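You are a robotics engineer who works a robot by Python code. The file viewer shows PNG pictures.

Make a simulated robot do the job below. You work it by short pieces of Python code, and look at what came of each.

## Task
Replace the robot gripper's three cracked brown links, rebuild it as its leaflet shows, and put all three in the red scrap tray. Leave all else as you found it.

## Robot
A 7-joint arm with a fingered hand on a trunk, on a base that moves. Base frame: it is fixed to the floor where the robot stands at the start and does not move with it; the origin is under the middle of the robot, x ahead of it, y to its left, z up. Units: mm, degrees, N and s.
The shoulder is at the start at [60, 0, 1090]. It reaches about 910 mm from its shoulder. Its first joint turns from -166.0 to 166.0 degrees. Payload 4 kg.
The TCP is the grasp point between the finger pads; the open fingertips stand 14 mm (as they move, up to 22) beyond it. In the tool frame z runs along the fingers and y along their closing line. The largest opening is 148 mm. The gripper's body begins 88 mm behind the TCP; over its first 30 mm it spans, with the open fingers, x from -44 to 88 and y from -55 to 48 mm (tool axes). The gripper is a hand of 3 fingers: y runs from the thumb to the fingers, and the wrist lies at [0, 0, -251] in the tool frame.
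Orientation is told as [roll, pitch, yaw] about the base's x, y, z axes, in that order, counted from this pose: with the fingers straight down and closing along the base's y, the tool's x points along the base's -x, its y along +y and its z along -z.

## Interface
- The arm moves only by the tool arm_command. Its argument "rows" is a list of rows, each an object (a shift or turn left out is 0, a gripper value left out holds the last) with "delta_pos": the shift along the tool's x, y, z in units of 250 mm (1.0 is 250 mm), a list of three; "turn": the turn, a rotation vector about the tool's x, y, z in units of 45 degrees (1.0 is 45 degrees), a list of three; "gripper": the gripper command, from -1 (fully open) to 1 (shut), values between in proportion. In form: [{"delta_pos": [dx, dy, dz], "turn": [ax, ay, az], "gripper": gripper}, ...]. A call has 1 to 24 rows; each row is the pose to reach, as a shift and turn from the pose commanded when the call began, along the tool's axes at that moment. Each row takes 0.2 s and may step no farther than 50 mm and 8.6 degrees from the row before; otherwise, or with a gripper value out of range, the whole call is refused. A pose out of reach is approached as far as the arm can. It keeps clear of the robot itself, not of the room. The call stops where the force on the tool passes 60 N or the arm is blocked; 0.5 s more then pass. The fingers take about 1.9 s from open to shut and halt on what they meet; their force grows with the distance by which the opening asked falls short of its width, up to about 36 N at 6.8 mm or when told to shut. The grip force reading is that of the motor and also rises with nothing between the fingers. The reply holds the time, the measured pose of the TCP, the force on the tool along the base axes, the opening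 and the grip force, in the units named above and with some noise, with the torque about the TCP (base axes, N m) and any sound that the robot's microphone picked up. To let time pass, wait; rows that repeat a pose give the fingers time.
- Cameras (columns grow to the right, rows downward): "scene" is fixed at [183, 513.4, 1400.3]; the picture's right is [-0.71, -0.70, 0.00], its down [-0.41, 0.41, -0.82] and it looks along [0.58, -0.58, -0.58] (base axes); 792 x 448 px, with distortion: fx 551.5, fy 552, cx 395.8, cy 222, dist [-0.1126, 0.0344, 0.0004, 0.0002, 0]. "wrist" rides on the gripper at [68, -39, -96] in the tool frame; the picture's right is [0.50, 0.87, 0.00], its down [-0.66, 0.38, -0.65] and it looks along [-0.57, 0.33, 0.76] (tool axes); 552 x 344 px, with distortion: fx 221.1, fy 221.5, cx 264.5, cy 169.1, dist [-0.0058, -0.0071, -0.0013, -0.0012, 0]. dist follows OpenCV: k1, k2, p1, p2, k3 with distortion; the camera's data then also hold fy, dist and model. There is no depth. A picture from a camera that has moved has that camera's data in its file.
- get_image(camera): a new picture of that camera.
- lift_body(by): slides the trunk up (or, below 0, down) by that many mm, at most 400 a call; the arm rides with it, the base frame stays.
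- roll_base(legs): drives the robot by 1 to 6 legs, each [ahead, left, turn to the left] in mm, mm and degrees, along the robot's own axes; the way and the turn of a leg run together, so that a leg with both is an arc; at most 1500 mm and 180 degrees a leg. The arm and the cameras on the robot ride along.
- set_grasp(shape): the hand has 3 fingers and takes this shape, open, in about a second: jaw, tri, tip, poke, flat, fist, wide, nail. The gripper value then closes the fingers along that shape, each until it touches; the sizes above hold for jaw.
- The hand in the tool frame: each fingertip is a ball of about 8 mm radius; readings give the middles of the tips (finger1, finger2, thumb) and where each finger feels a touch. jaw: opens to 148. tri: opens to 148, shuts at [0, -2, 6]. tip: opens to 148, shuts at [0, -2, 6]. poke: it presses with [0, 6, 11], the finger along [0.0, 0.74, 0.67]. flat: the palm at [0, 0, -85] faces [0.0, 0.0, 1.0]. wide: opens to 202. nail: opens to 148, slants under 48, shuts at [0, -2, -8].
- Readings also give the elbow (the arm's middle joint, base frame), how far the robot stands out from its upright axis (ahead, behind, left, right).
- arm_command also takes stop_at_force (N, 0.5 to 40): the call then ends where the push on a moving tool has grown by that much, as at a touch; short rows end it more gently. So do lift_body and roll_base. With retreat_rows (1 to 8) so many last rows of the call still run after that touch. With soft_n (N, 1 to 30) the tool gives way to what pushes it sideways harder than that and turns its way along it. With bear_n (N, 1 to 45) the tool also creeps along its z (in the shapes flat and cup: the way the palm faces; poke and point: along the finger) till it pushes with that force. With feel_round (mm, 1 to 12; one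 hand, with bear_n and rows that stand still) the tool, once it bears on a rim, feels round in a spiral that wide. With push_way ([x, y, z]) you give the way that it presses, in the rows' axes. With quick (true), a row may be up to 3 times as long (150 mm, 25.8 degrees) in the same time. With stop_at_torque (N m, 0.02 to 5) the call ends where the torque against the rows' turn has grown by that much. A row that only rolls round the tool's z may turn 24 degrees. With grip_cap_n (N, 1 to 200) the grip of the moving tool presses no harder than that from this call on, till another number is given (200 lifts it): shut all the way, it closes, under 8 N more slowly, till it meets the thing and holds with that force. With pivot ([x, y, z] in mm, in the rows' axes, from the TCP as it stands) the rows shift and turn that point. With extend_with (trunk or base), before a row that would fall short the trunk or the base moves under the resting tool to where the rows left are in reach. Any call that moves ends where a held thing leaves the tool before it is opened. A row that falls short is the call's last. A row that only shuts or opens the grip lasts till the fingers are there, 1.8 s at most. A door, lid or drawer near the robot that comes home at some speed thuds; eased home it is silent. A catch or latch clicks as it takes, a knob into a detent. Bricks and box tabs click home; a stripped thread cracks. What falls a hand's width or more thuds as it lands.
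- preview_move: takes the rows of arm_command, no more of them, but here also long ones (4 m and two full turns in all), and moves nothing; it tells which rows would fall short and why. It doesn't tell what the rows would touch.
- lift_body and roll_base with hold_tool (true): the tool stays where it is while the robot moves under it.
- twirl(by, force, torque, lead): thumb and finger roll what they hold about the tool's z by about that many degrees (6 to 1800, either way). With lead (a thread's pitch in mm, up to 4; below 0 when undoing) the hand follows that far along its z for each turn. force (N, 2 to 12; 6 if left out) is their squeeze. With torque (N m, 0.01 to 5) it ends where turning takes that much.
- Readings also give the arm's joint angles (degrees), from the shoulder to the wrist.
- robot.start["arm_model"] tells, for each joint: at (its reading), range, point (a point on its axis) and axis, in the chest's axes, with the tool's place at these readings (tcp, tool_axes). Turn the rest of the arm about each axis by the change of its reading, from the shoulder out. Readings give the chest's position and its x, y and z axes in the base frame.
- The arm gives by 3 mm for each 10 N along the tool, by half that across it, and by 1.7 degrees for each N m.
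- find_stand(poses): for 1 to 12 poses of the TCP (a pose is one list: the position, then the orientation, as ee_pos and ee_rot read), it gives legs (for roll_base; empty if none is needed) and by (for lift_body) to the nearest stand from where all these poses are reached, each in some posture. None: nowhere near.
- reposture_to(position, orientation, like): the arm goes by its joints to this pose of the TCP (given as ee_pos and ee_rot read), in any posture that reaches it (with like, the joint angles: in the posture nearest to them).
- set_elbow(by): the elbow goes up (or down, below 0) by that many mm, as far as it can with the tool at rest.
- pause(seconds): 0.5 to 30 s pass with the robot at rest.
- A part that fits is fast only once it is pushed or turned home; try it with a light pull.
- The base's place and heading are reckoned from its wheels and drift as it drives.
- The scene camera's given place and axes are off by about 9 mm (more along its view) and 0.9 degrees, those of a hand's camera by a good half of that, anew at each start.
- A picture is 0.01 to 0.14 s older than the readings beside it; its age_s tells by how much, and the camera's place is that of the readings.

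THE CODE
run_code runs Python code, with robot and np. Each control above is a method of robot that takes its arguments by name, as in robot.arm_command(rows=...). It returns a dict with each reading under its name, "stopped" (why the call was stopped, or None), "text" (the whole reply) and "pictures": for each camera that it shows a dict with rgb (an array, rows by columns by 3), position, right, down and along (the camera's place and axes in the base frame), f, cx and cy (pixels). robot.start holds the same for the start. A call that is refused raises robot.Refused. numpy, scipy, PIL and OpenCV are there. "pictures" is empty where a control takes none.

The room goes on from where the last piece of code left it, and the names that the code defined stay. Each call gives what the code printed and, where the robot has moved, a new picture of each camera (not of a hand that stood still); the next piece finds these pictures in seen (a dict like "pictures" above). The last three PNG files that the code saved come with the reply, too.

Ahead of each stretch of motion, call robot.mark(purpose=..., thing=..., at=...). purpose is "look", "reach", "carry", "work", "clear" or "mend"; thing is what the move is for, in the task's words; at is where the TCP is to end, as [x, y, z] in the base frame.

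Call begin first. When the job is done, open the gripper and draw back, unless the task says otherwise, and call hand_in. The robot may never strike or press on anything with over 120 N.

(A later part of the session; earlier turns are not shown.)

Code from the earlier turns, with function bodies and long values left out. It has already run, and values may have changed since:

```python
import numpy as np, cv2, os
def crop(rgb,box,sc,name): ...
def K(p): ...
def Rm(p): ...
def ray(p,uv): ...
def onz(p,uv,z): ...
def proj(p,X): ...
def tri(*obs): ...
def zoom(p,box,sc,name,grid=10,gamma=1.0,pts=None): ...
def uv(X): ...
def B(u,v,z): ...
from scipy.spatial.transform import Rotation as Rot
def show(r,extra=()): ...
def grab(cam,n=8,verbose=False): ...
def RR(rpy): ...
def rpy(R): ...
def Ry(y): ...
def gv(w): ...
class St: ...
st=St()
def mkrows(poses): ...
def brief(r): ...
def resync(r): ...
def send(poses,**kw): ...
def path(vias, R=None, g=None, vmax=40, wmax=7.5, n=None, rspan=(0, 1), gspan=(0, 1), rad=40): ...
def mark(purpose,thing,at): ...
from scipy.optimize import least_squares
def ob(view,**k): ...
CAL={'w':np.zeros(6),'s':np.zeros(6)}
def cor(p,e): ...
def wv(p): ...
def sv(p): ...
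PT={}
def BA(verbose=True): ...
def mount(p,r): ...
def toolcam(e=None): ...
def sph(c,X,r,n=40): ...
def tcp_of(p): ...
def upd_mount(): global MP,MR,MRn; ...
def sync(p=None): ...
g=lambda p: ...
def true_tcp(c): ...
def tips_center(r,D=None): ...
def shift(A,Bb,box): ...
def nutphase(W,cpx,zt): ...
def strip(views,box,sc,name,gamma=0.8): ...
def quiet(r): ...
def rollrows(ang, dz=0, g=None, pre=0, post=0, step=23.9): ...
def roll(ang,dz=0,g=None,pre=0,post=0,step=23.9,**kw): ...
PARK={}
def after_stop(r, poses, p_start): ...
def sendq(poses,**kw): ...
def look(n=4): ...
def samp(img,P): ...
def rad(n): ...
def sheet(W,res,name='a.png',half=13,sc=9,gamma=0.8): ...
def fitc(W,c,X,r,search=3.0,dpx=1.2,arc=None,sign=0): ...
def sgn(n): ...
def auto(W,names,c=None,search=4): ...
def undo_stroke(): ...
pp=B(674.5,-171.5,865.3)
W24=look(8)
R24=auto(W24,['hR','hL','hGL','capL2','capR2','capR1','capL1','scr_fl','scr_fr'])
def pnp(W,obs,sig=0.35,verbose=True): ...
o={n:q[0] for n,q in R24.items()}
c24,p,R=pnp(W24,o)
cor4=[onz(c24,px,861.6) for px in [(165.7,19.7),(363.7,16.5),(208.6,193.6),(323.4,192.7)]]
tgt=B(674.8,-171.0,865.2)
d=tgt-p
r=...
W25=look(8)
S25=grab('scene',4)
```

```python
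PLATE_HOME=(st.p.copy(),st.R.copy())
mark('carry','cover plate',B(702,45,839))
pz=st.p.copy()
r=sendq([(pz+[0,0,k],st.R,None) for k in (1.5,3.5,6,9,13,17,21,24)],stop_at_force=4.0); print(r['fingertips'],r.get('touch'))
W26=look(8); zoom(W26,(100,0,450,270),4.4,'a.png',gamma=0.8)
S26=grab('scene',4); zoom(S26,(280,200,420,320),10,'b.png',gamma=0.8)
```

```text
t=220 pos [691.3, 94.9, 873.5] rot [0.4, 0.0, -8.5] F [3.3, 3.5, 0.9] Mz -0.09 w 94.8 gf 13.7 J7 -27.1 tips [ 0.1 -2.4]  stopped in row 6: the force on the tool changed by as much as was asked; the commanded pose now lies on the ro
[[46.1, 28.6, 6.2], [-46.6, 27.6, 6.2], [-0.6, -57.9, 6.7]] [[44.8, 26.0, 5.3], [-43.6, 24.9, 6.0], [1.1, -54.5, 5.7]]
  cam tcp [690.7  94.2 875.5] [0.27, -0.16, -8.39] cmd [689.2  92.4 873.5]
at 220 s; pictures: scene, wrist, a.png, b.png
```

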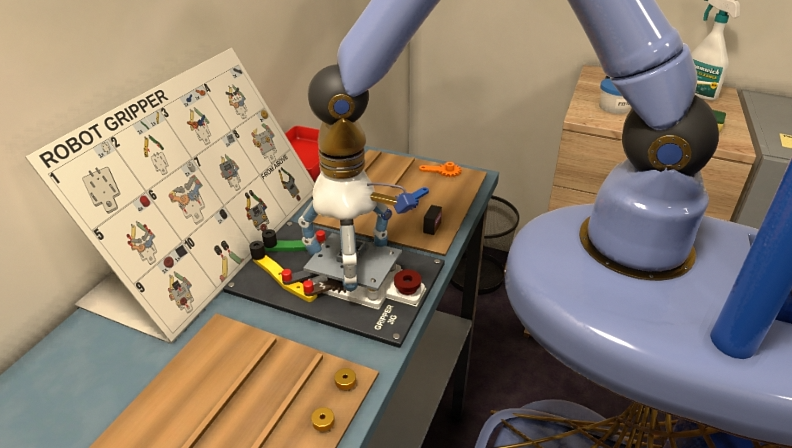

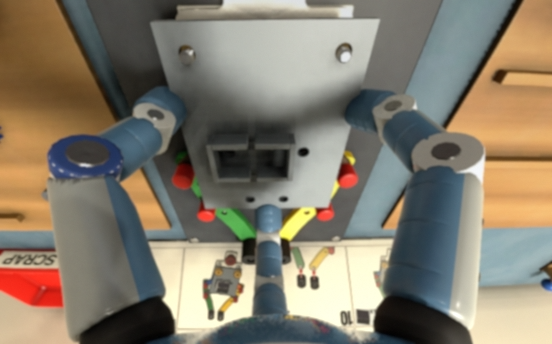

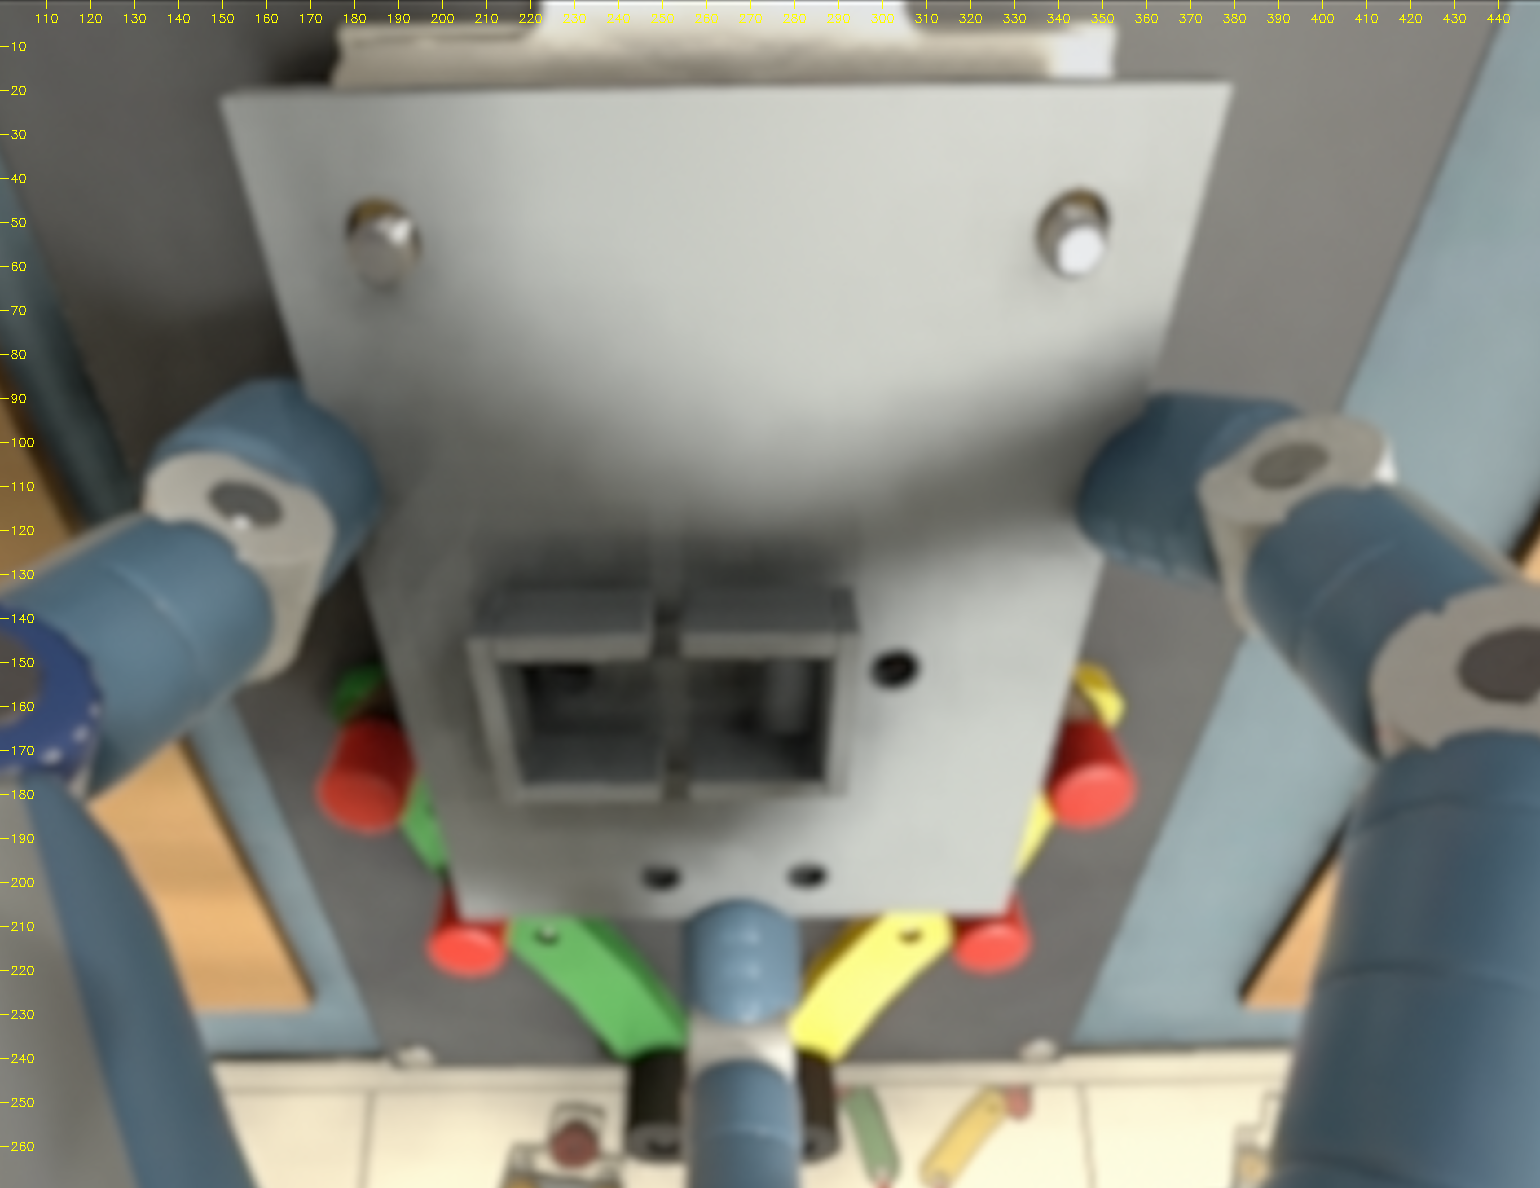

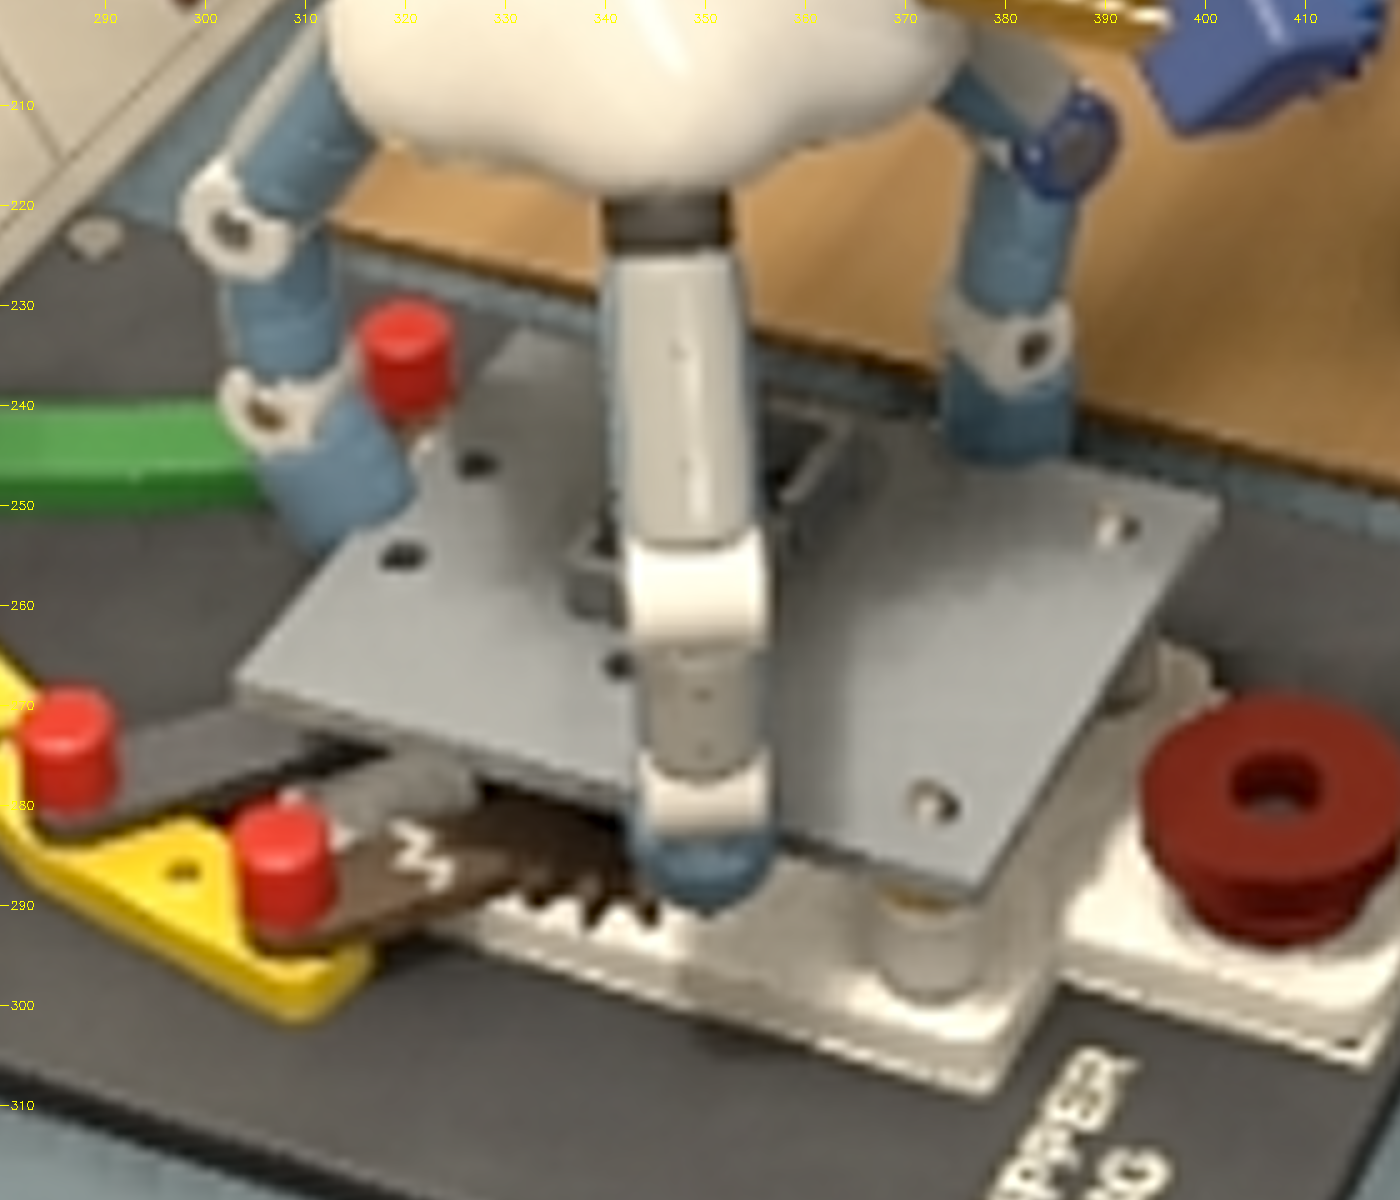

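```python
pz=st.p+[1.1,1.2,0]
r=sendq([(pz+[0,0,k],st.R,None) for k in (0.5,3,7,12,17,20)],stop_at_force=7.0,grip_cap_n=10); print(r['fingertips'],r.get('touch'))
W27=look(8); zoom(W27,(100,0,450,270),4.4,'a.png',gamma=0.8)
S27=grab('scene',4); zoom(S27,(280,200,420,320),10,'b.png',gamma=0.8)
```

```text
t=222 pos [690.4, 95.0, 892.2] rot [0.4, 0.0, -8.5] F [0.1, -0.4, -0.7] Mz -0.01 w 93.5 gf 10.2 J7 -28.3 tips [ 2.3 -4. ]  
[[48.3, 24.3, 6.4], [-43.5, 24.6, 6.8], [0.4, -58.0, 6.0]] [[47.6, 23.0, 5.2], [-42.3, 24.1, 6.9], [1.8, -55.8, 5.6]]
  cam tcp [690.6  94.6 892.5] [0.45, -0.12, -8.44] cmd [690.3  93.6 893.5]
at 222 s; pictures: scene, wrist, a.png, b.png
```

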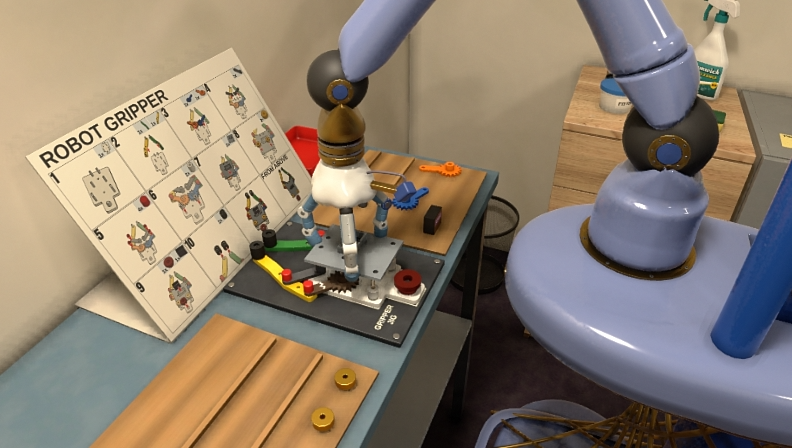

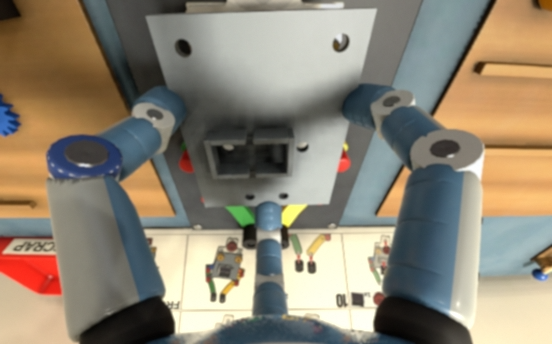

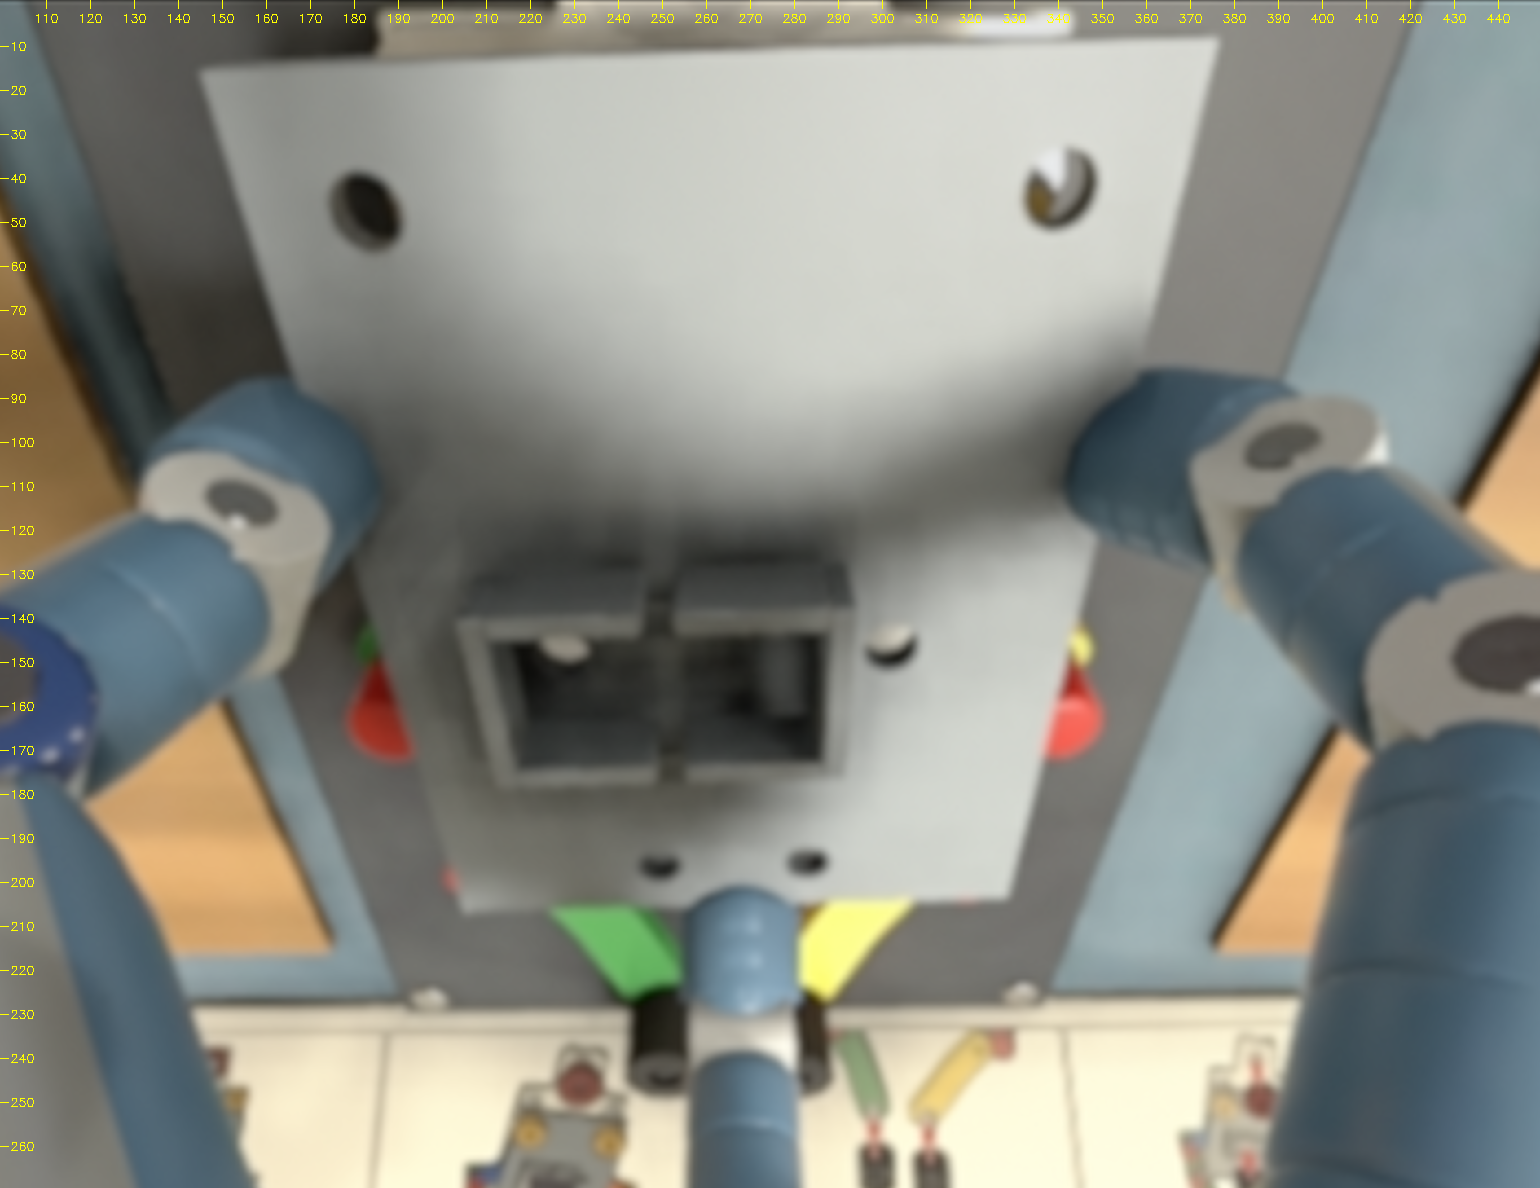

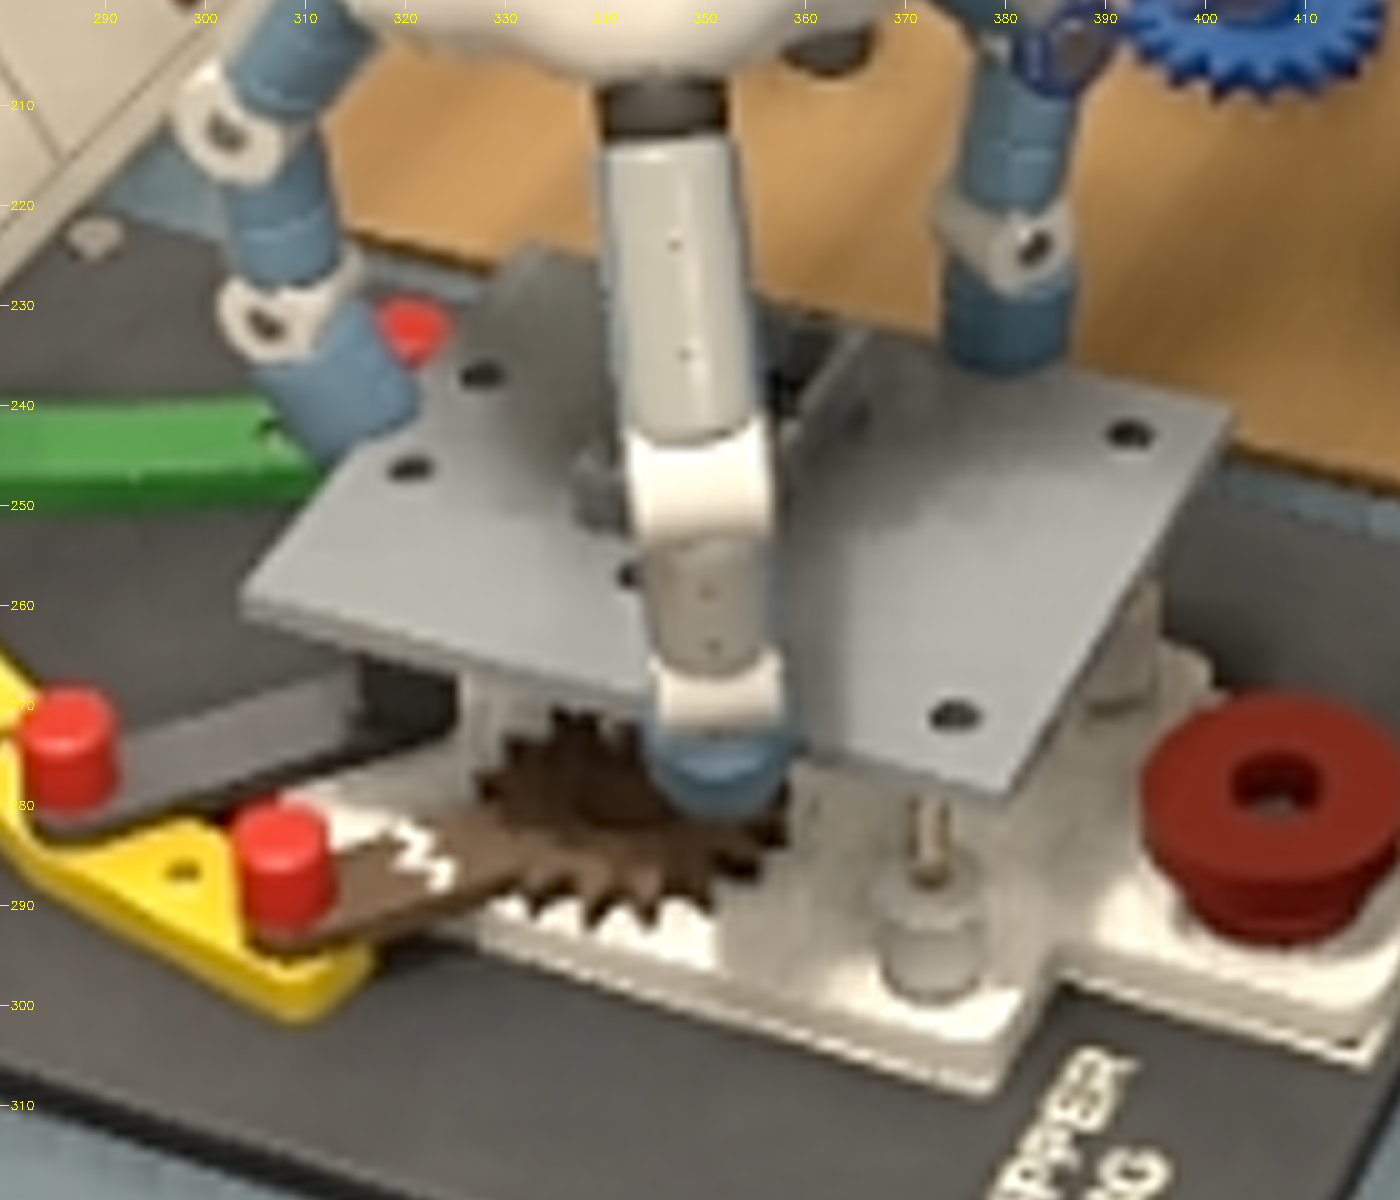

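```python
pk=B(706,50,839.5)
r=sendq(path([st.p+[0,0,8],pk+[0,0,62],pk+[0,0,7]],n=12,rad=30)); print(r['fingertips'])
r=sendq(path([pk+[0,0,-3]],n=4),stop_at_force=2.0); print(r['fingertips'],r.get('touch'))
PARK['plate']=(st.p.copy(),st.R.copy())
W28=look(8); zoom(W28,(100,0,450,270),4.4,'a.png',gamma=0.8)
S28=grab('scene',8); zoom(S28,(270,215,430,325),10,'b.png',gamma=0.7)
```

```text
t=225 pos [635.8, 310.7, 848.0] rot [0.3, -0.1, -8.3] F [-0.1, 0.0, -1.0] Mz -0.01 w 94.2 gf 9.9 J7 -7.1 tips [ 1. -4.]  
[[46.8, 24.6, 6.3], [-44.7, 24.9, 7.4], [0.4, -58.0, 6.0]]
  t=226 pos [634.8, 313.5, 845.3] rot [0.3, 0.0, -8.3] F [0.8, 0.0, 0.6] Mz 0.0 w 94.2 gf 10.4 J7 -7.1 tips [ 1. -4.]  stopped in row 3: the force on the tool changed by as much as was asked; the commanded pose now lies on the ro
[[46.8, 24.6, 6.3], [-44.7, 24.9, 7.4], [0.4, -58.0, 6.0]] [[46.6, 23.3, 6.1], [-42.8, 22.7, 7.3], [0.9, -56.8, 5.4]]
  cam tcp [635.8 313.9 844.5] [0.29, 0.05, -8.36] cmd [635.9 310.8 845.3]
at 226 s; pictures: scene, wrist, a.png, b.png
```

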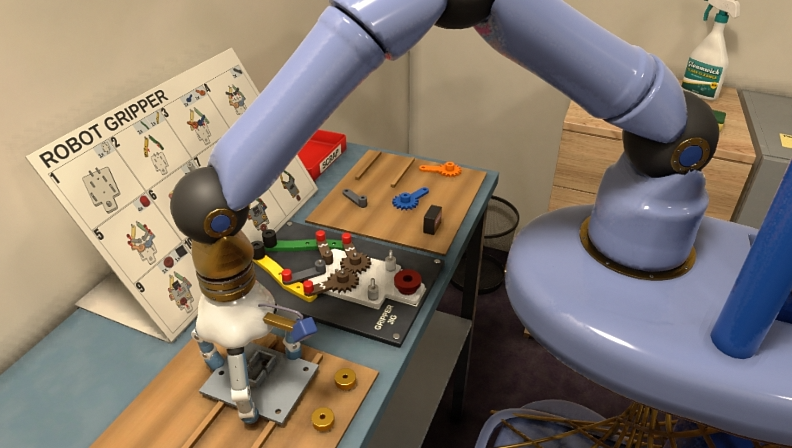

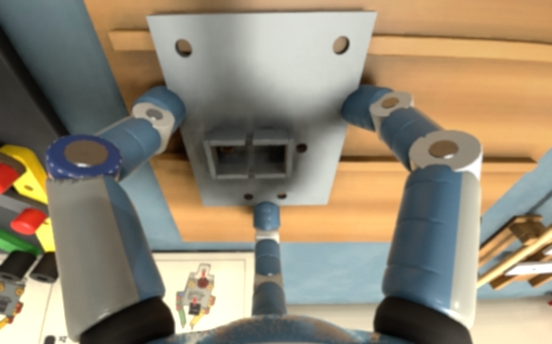

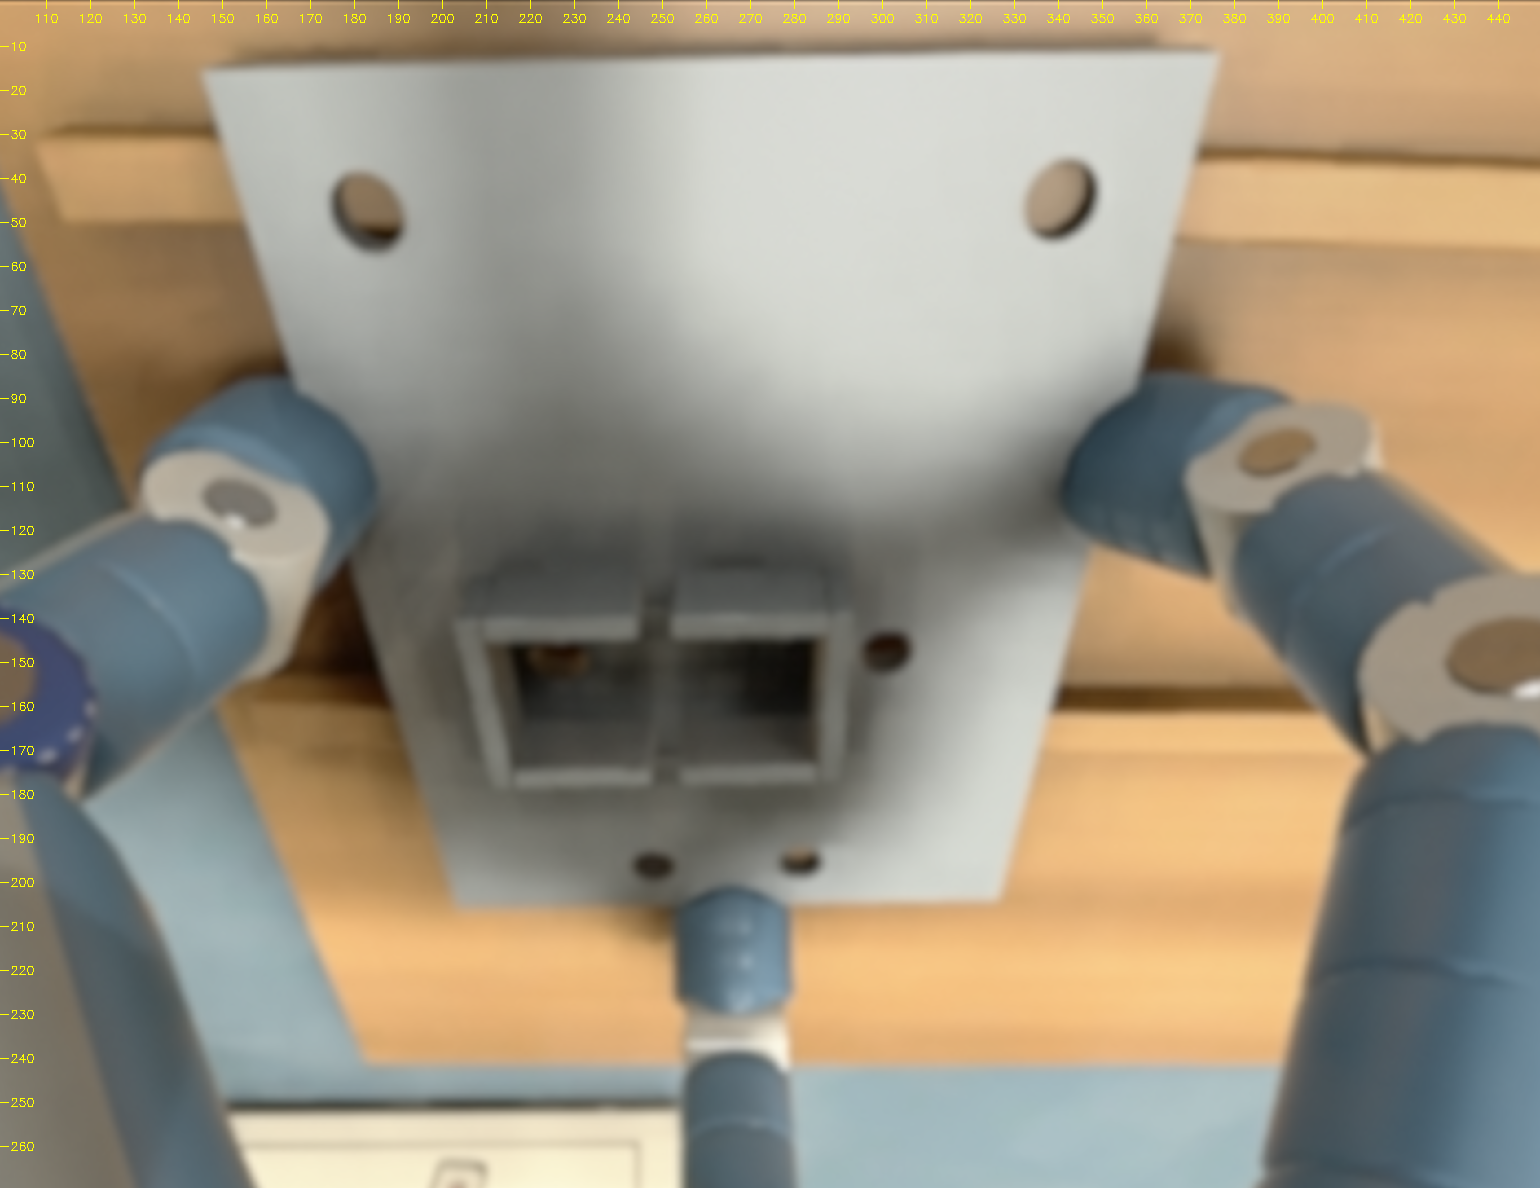

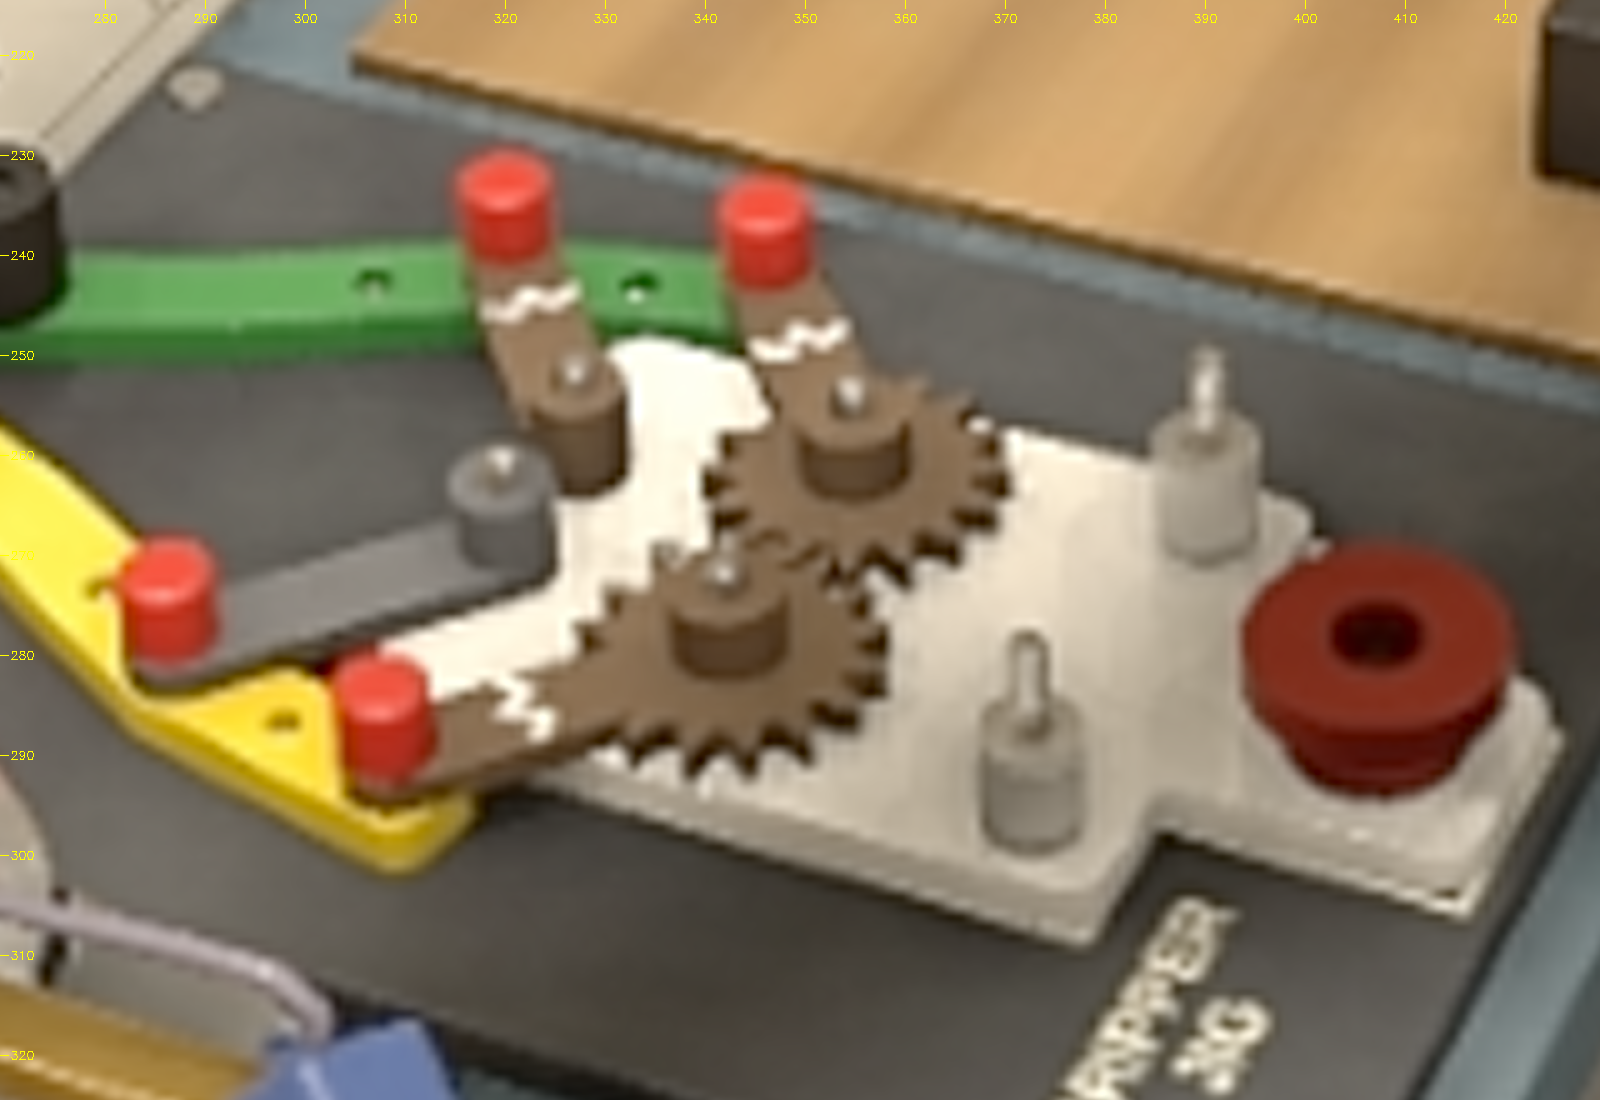

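```python
cs=CAL['cams']['S']; p,R=tcp_of(W28)
zoom(S28,(185,320,335,448),10,'a.png',gamma=0.8,pts=np.vstack([sph(cs,p+R@np.array(t),8,16) for t in st.r['fingertips']]))
c=wv(W28)
for n,px,z in [('near rail',(130,31.5),831.9),('near rail',(130,50),831.9),('near rail',(400,36),831.9),('near rail',(400,54.5),831.9),('far rail',(360,161.5),831.9),('far rail',(360,171.5),831.9),('board corner',(182,240.8),825.9)]: print(n,uv(onz(c,px,z)))
print(uv(PT['bL_fr']))
t=toolcam()
PLH={'sL':(-54.0,34),'sR':(-54,-34)}
for W,pxs in [(W25,[(150.3,25.5),(379,21),(205,210),(329.5,208.5)]),(W28,[(145.6,15.3),(377,11),(203,205.6),(327,204.3)])]:
    for z in (3.6,): 
        Q=np.array([onz(t,px,z) for px in pxs]); print(Q.round(1).tolist(),np.linalg.norm(Q[0]-Q[1]),np.linalg.norm(Q[2]-Q[3]),np.linalg.norm(Q[0]-Q[2]))
```

```text
near rail [646.1  -8.6 831.9]
near rail [653.5 -11.6 831.9]
near rail [648.6 112.8 831.9]
near rail [656.4 115.8 831.9]
far rail [722.3 114.9 831.9]
far rail [731.4 117.5 831.9]
board corner [828.4 -33.2 825.9]
[823.3 -33.2 826. ]
[[31.4, -74.0, 3.6], [78.9, 5.1, 3.6], [-70.2, -13.9, 3.6], [-22.3, 66.9, 3.6]] 92.26124411292254 93.96531977979609 118.02741837137567
[[34.0, -76.3, 3.6], [80.8, 1.8, 3.6], [-66.1, -17.0, 3.6], [-19.5, 62.0, 3.6]] 91.08806978785746 91.70187687092363 116.31721067867512
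at 226 s; pictures: a.png
```

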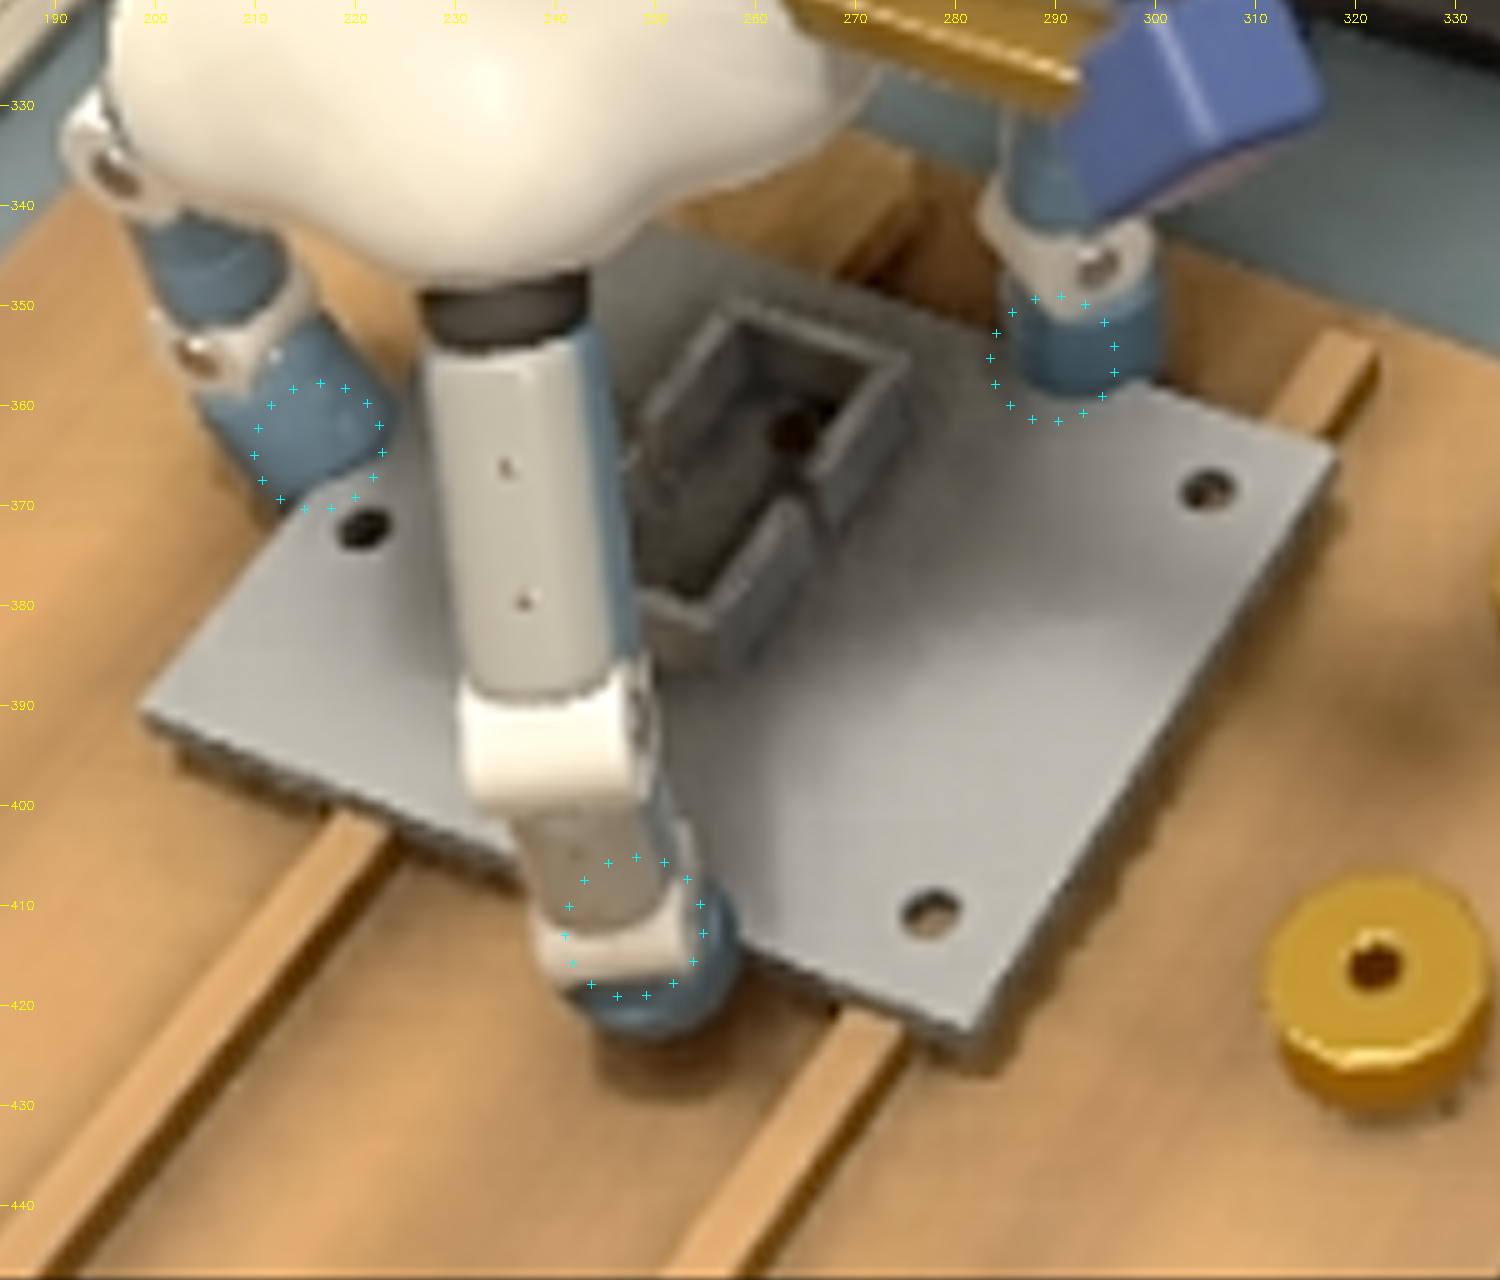

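```python
mark('clear','cover plate',st.p+[0,0,30])
r=sendq([(st.p,st.R,gv(112)),(st.p,st.R,gv(122))])
pc=np.array([*PT['capL1'][:2],885]); mark('reach','red cap on the left gear link',[pc[0],pc[1],857])
r=sendq(path([st.p+[0,0,62],pc+[0,0,22],pc],R=Ry(-8),g=gv(30),n=13,gspan=(0.25,0.9),rad=30))
W29=look(8); zoom(W29,(100,0,450,270),4.4,'a.png',gamma=0.8)
S29=grab('scene',8); zoom(S29,(185,320,335,448),8,'b.png',gamma=0.8)
```

```text
t=232 pos [635.9, 311.4, 844.0] rot [0.3, -0.1, -8.3] F [-0.05, -0.11, -0.01] Mz -0.01 w 117.6 gf 0.1 J7 -7.2 tips [ 0.5 -0.4]  
  t=235 pos [702.3, 163.8, 883.5] rot [0.1, 0.2, -7.9] F [0.2, 0.2, 0.0] Mz -0.02 w 30.4 gf 0.0 J7 -23.4 tips [ 0.2 -0.2]  
  cam tcp [700.5 164.1 882.2] [0.12, 0.16, -7.88] cmd [701.4 164.4 885. ]
at 235 s; pictures: scene, wrist, a.png, b.png
```

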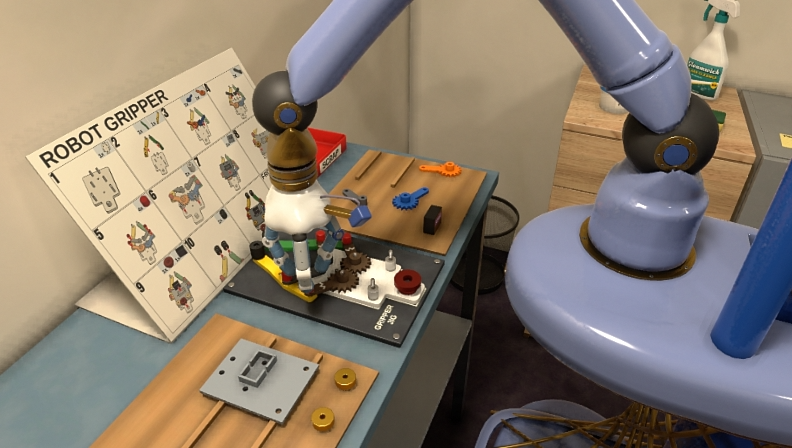

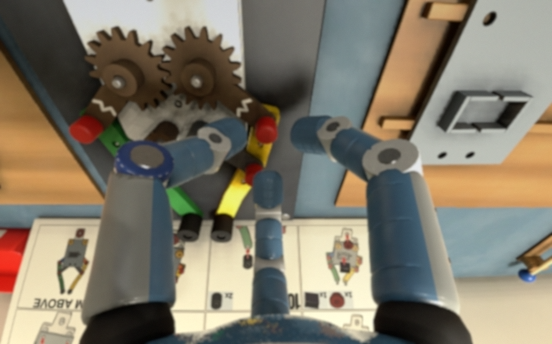

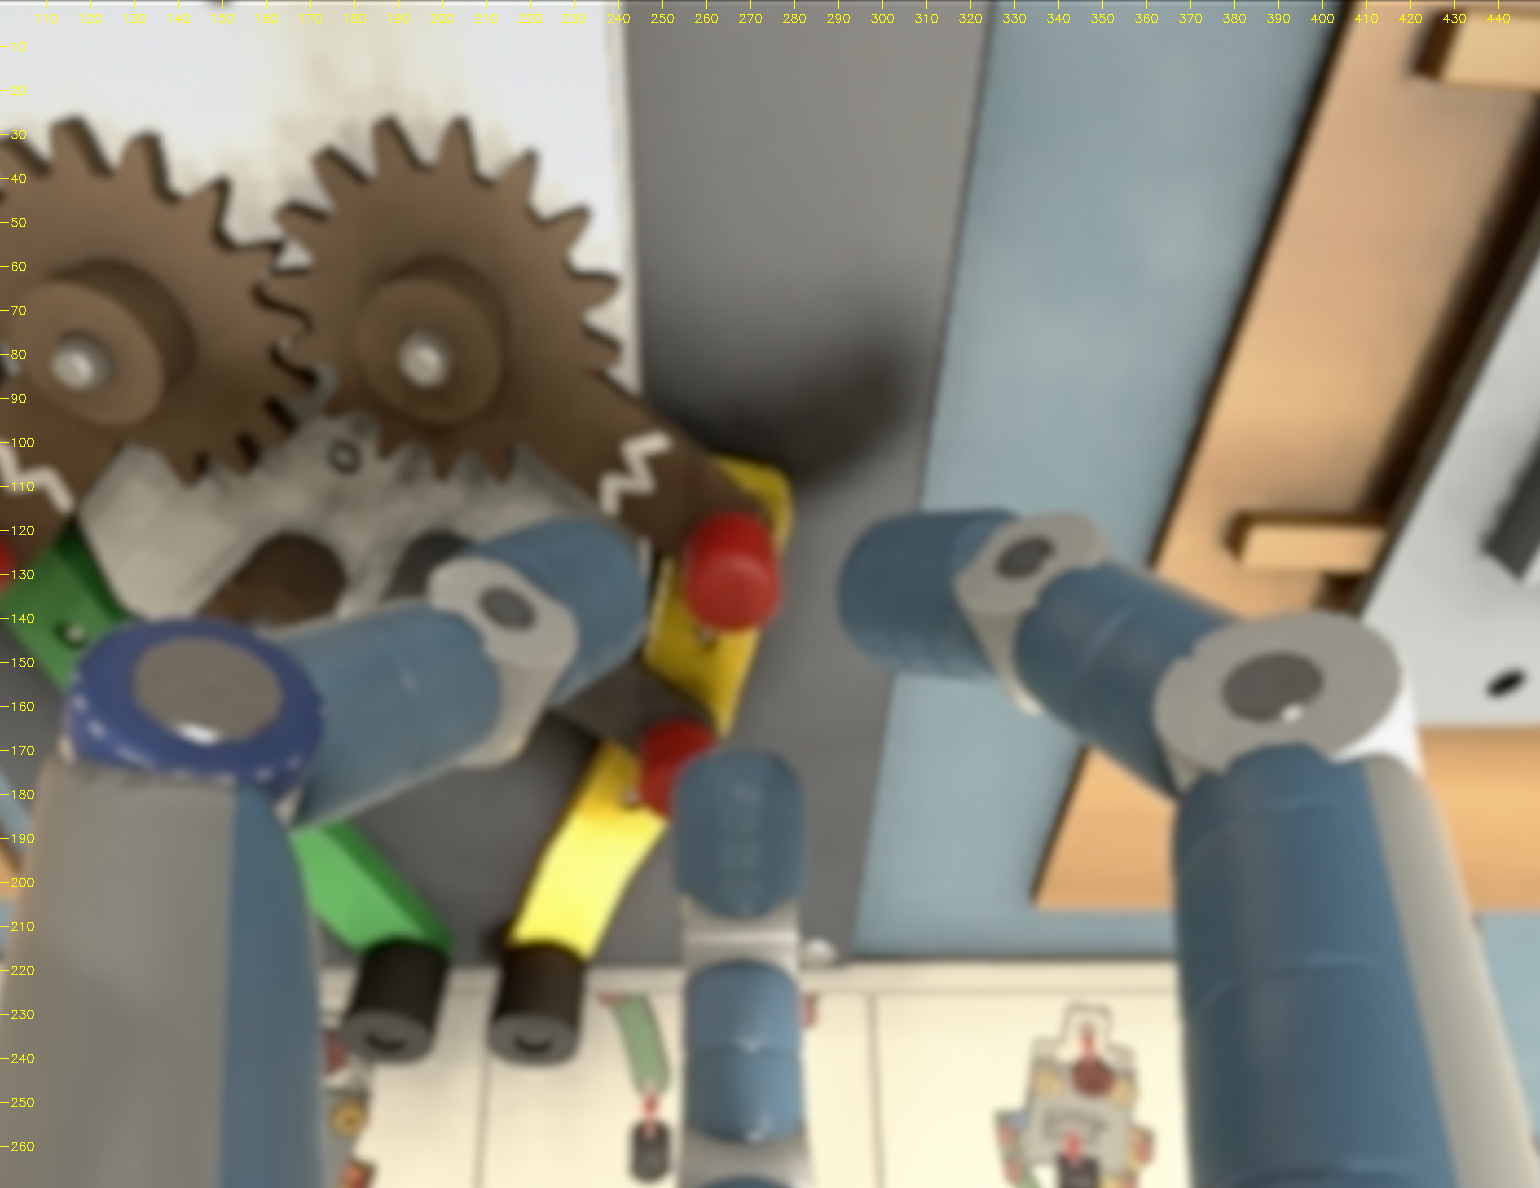

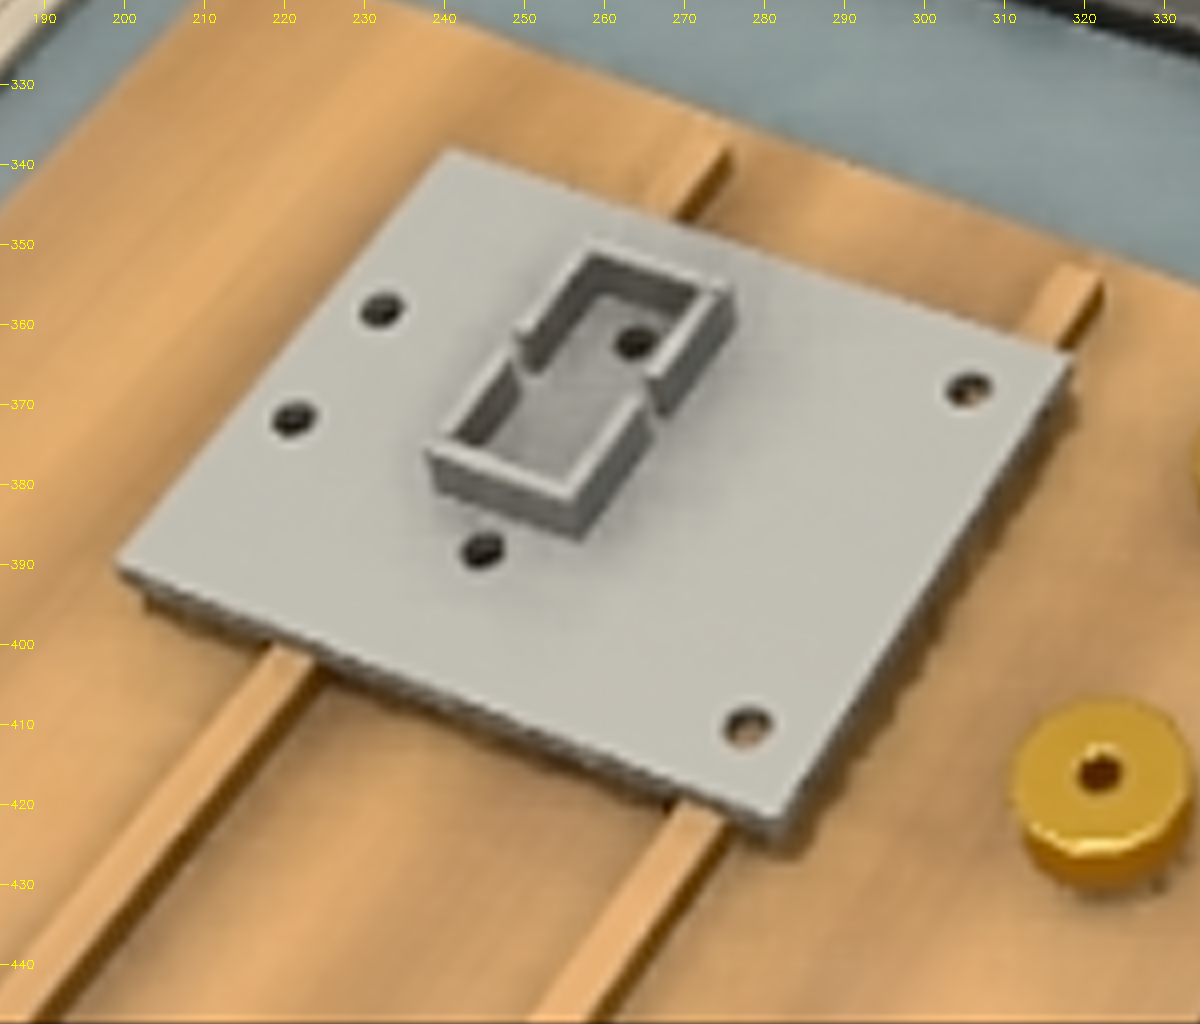

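```python
R29=auto(W29,['capL1','capR1','scr_fl']); sheet(W29,R29,'b.png')
o={n:q[0] for n,q in R29.items()}; o['bL_fr']=(334,206.3); o['padR']=(187.5,235); o['padL']=(221,235.5)
c29,p,R=pnp(W29,o)
zoom(W29,(60,10,300,160),6.5,'a.png',gamma=0.6)
print(uv(onz(c29,o['capL1'],857.7)),uv(PT['capL1']))
print('pins',uv(onz(c29,(195.7,80.5),861)),uv(onz(c29,(117,82.3),861)))
```

```text
pnp tcp [700.15, 164.57, 882.8] [0.15, 0.17, -7.95] res {'capL1': [0.6, 0.3], 'capR1': [0.0, -0.1], 'scr_fl': [-0.2, 0.5], 'bL_fr': [0.5, -1.8], 'padR': [-0.1, 0.2], 'padL': [-1.8, -0.4]}
[ 711.7 -110.7  857.7] [ 711.9 -110.3  857.8]
pins [ 675.  -149.5  861. ] [ 675.8 -193.1  861. ]
at 235 s; pictures: b.png, a.png
```

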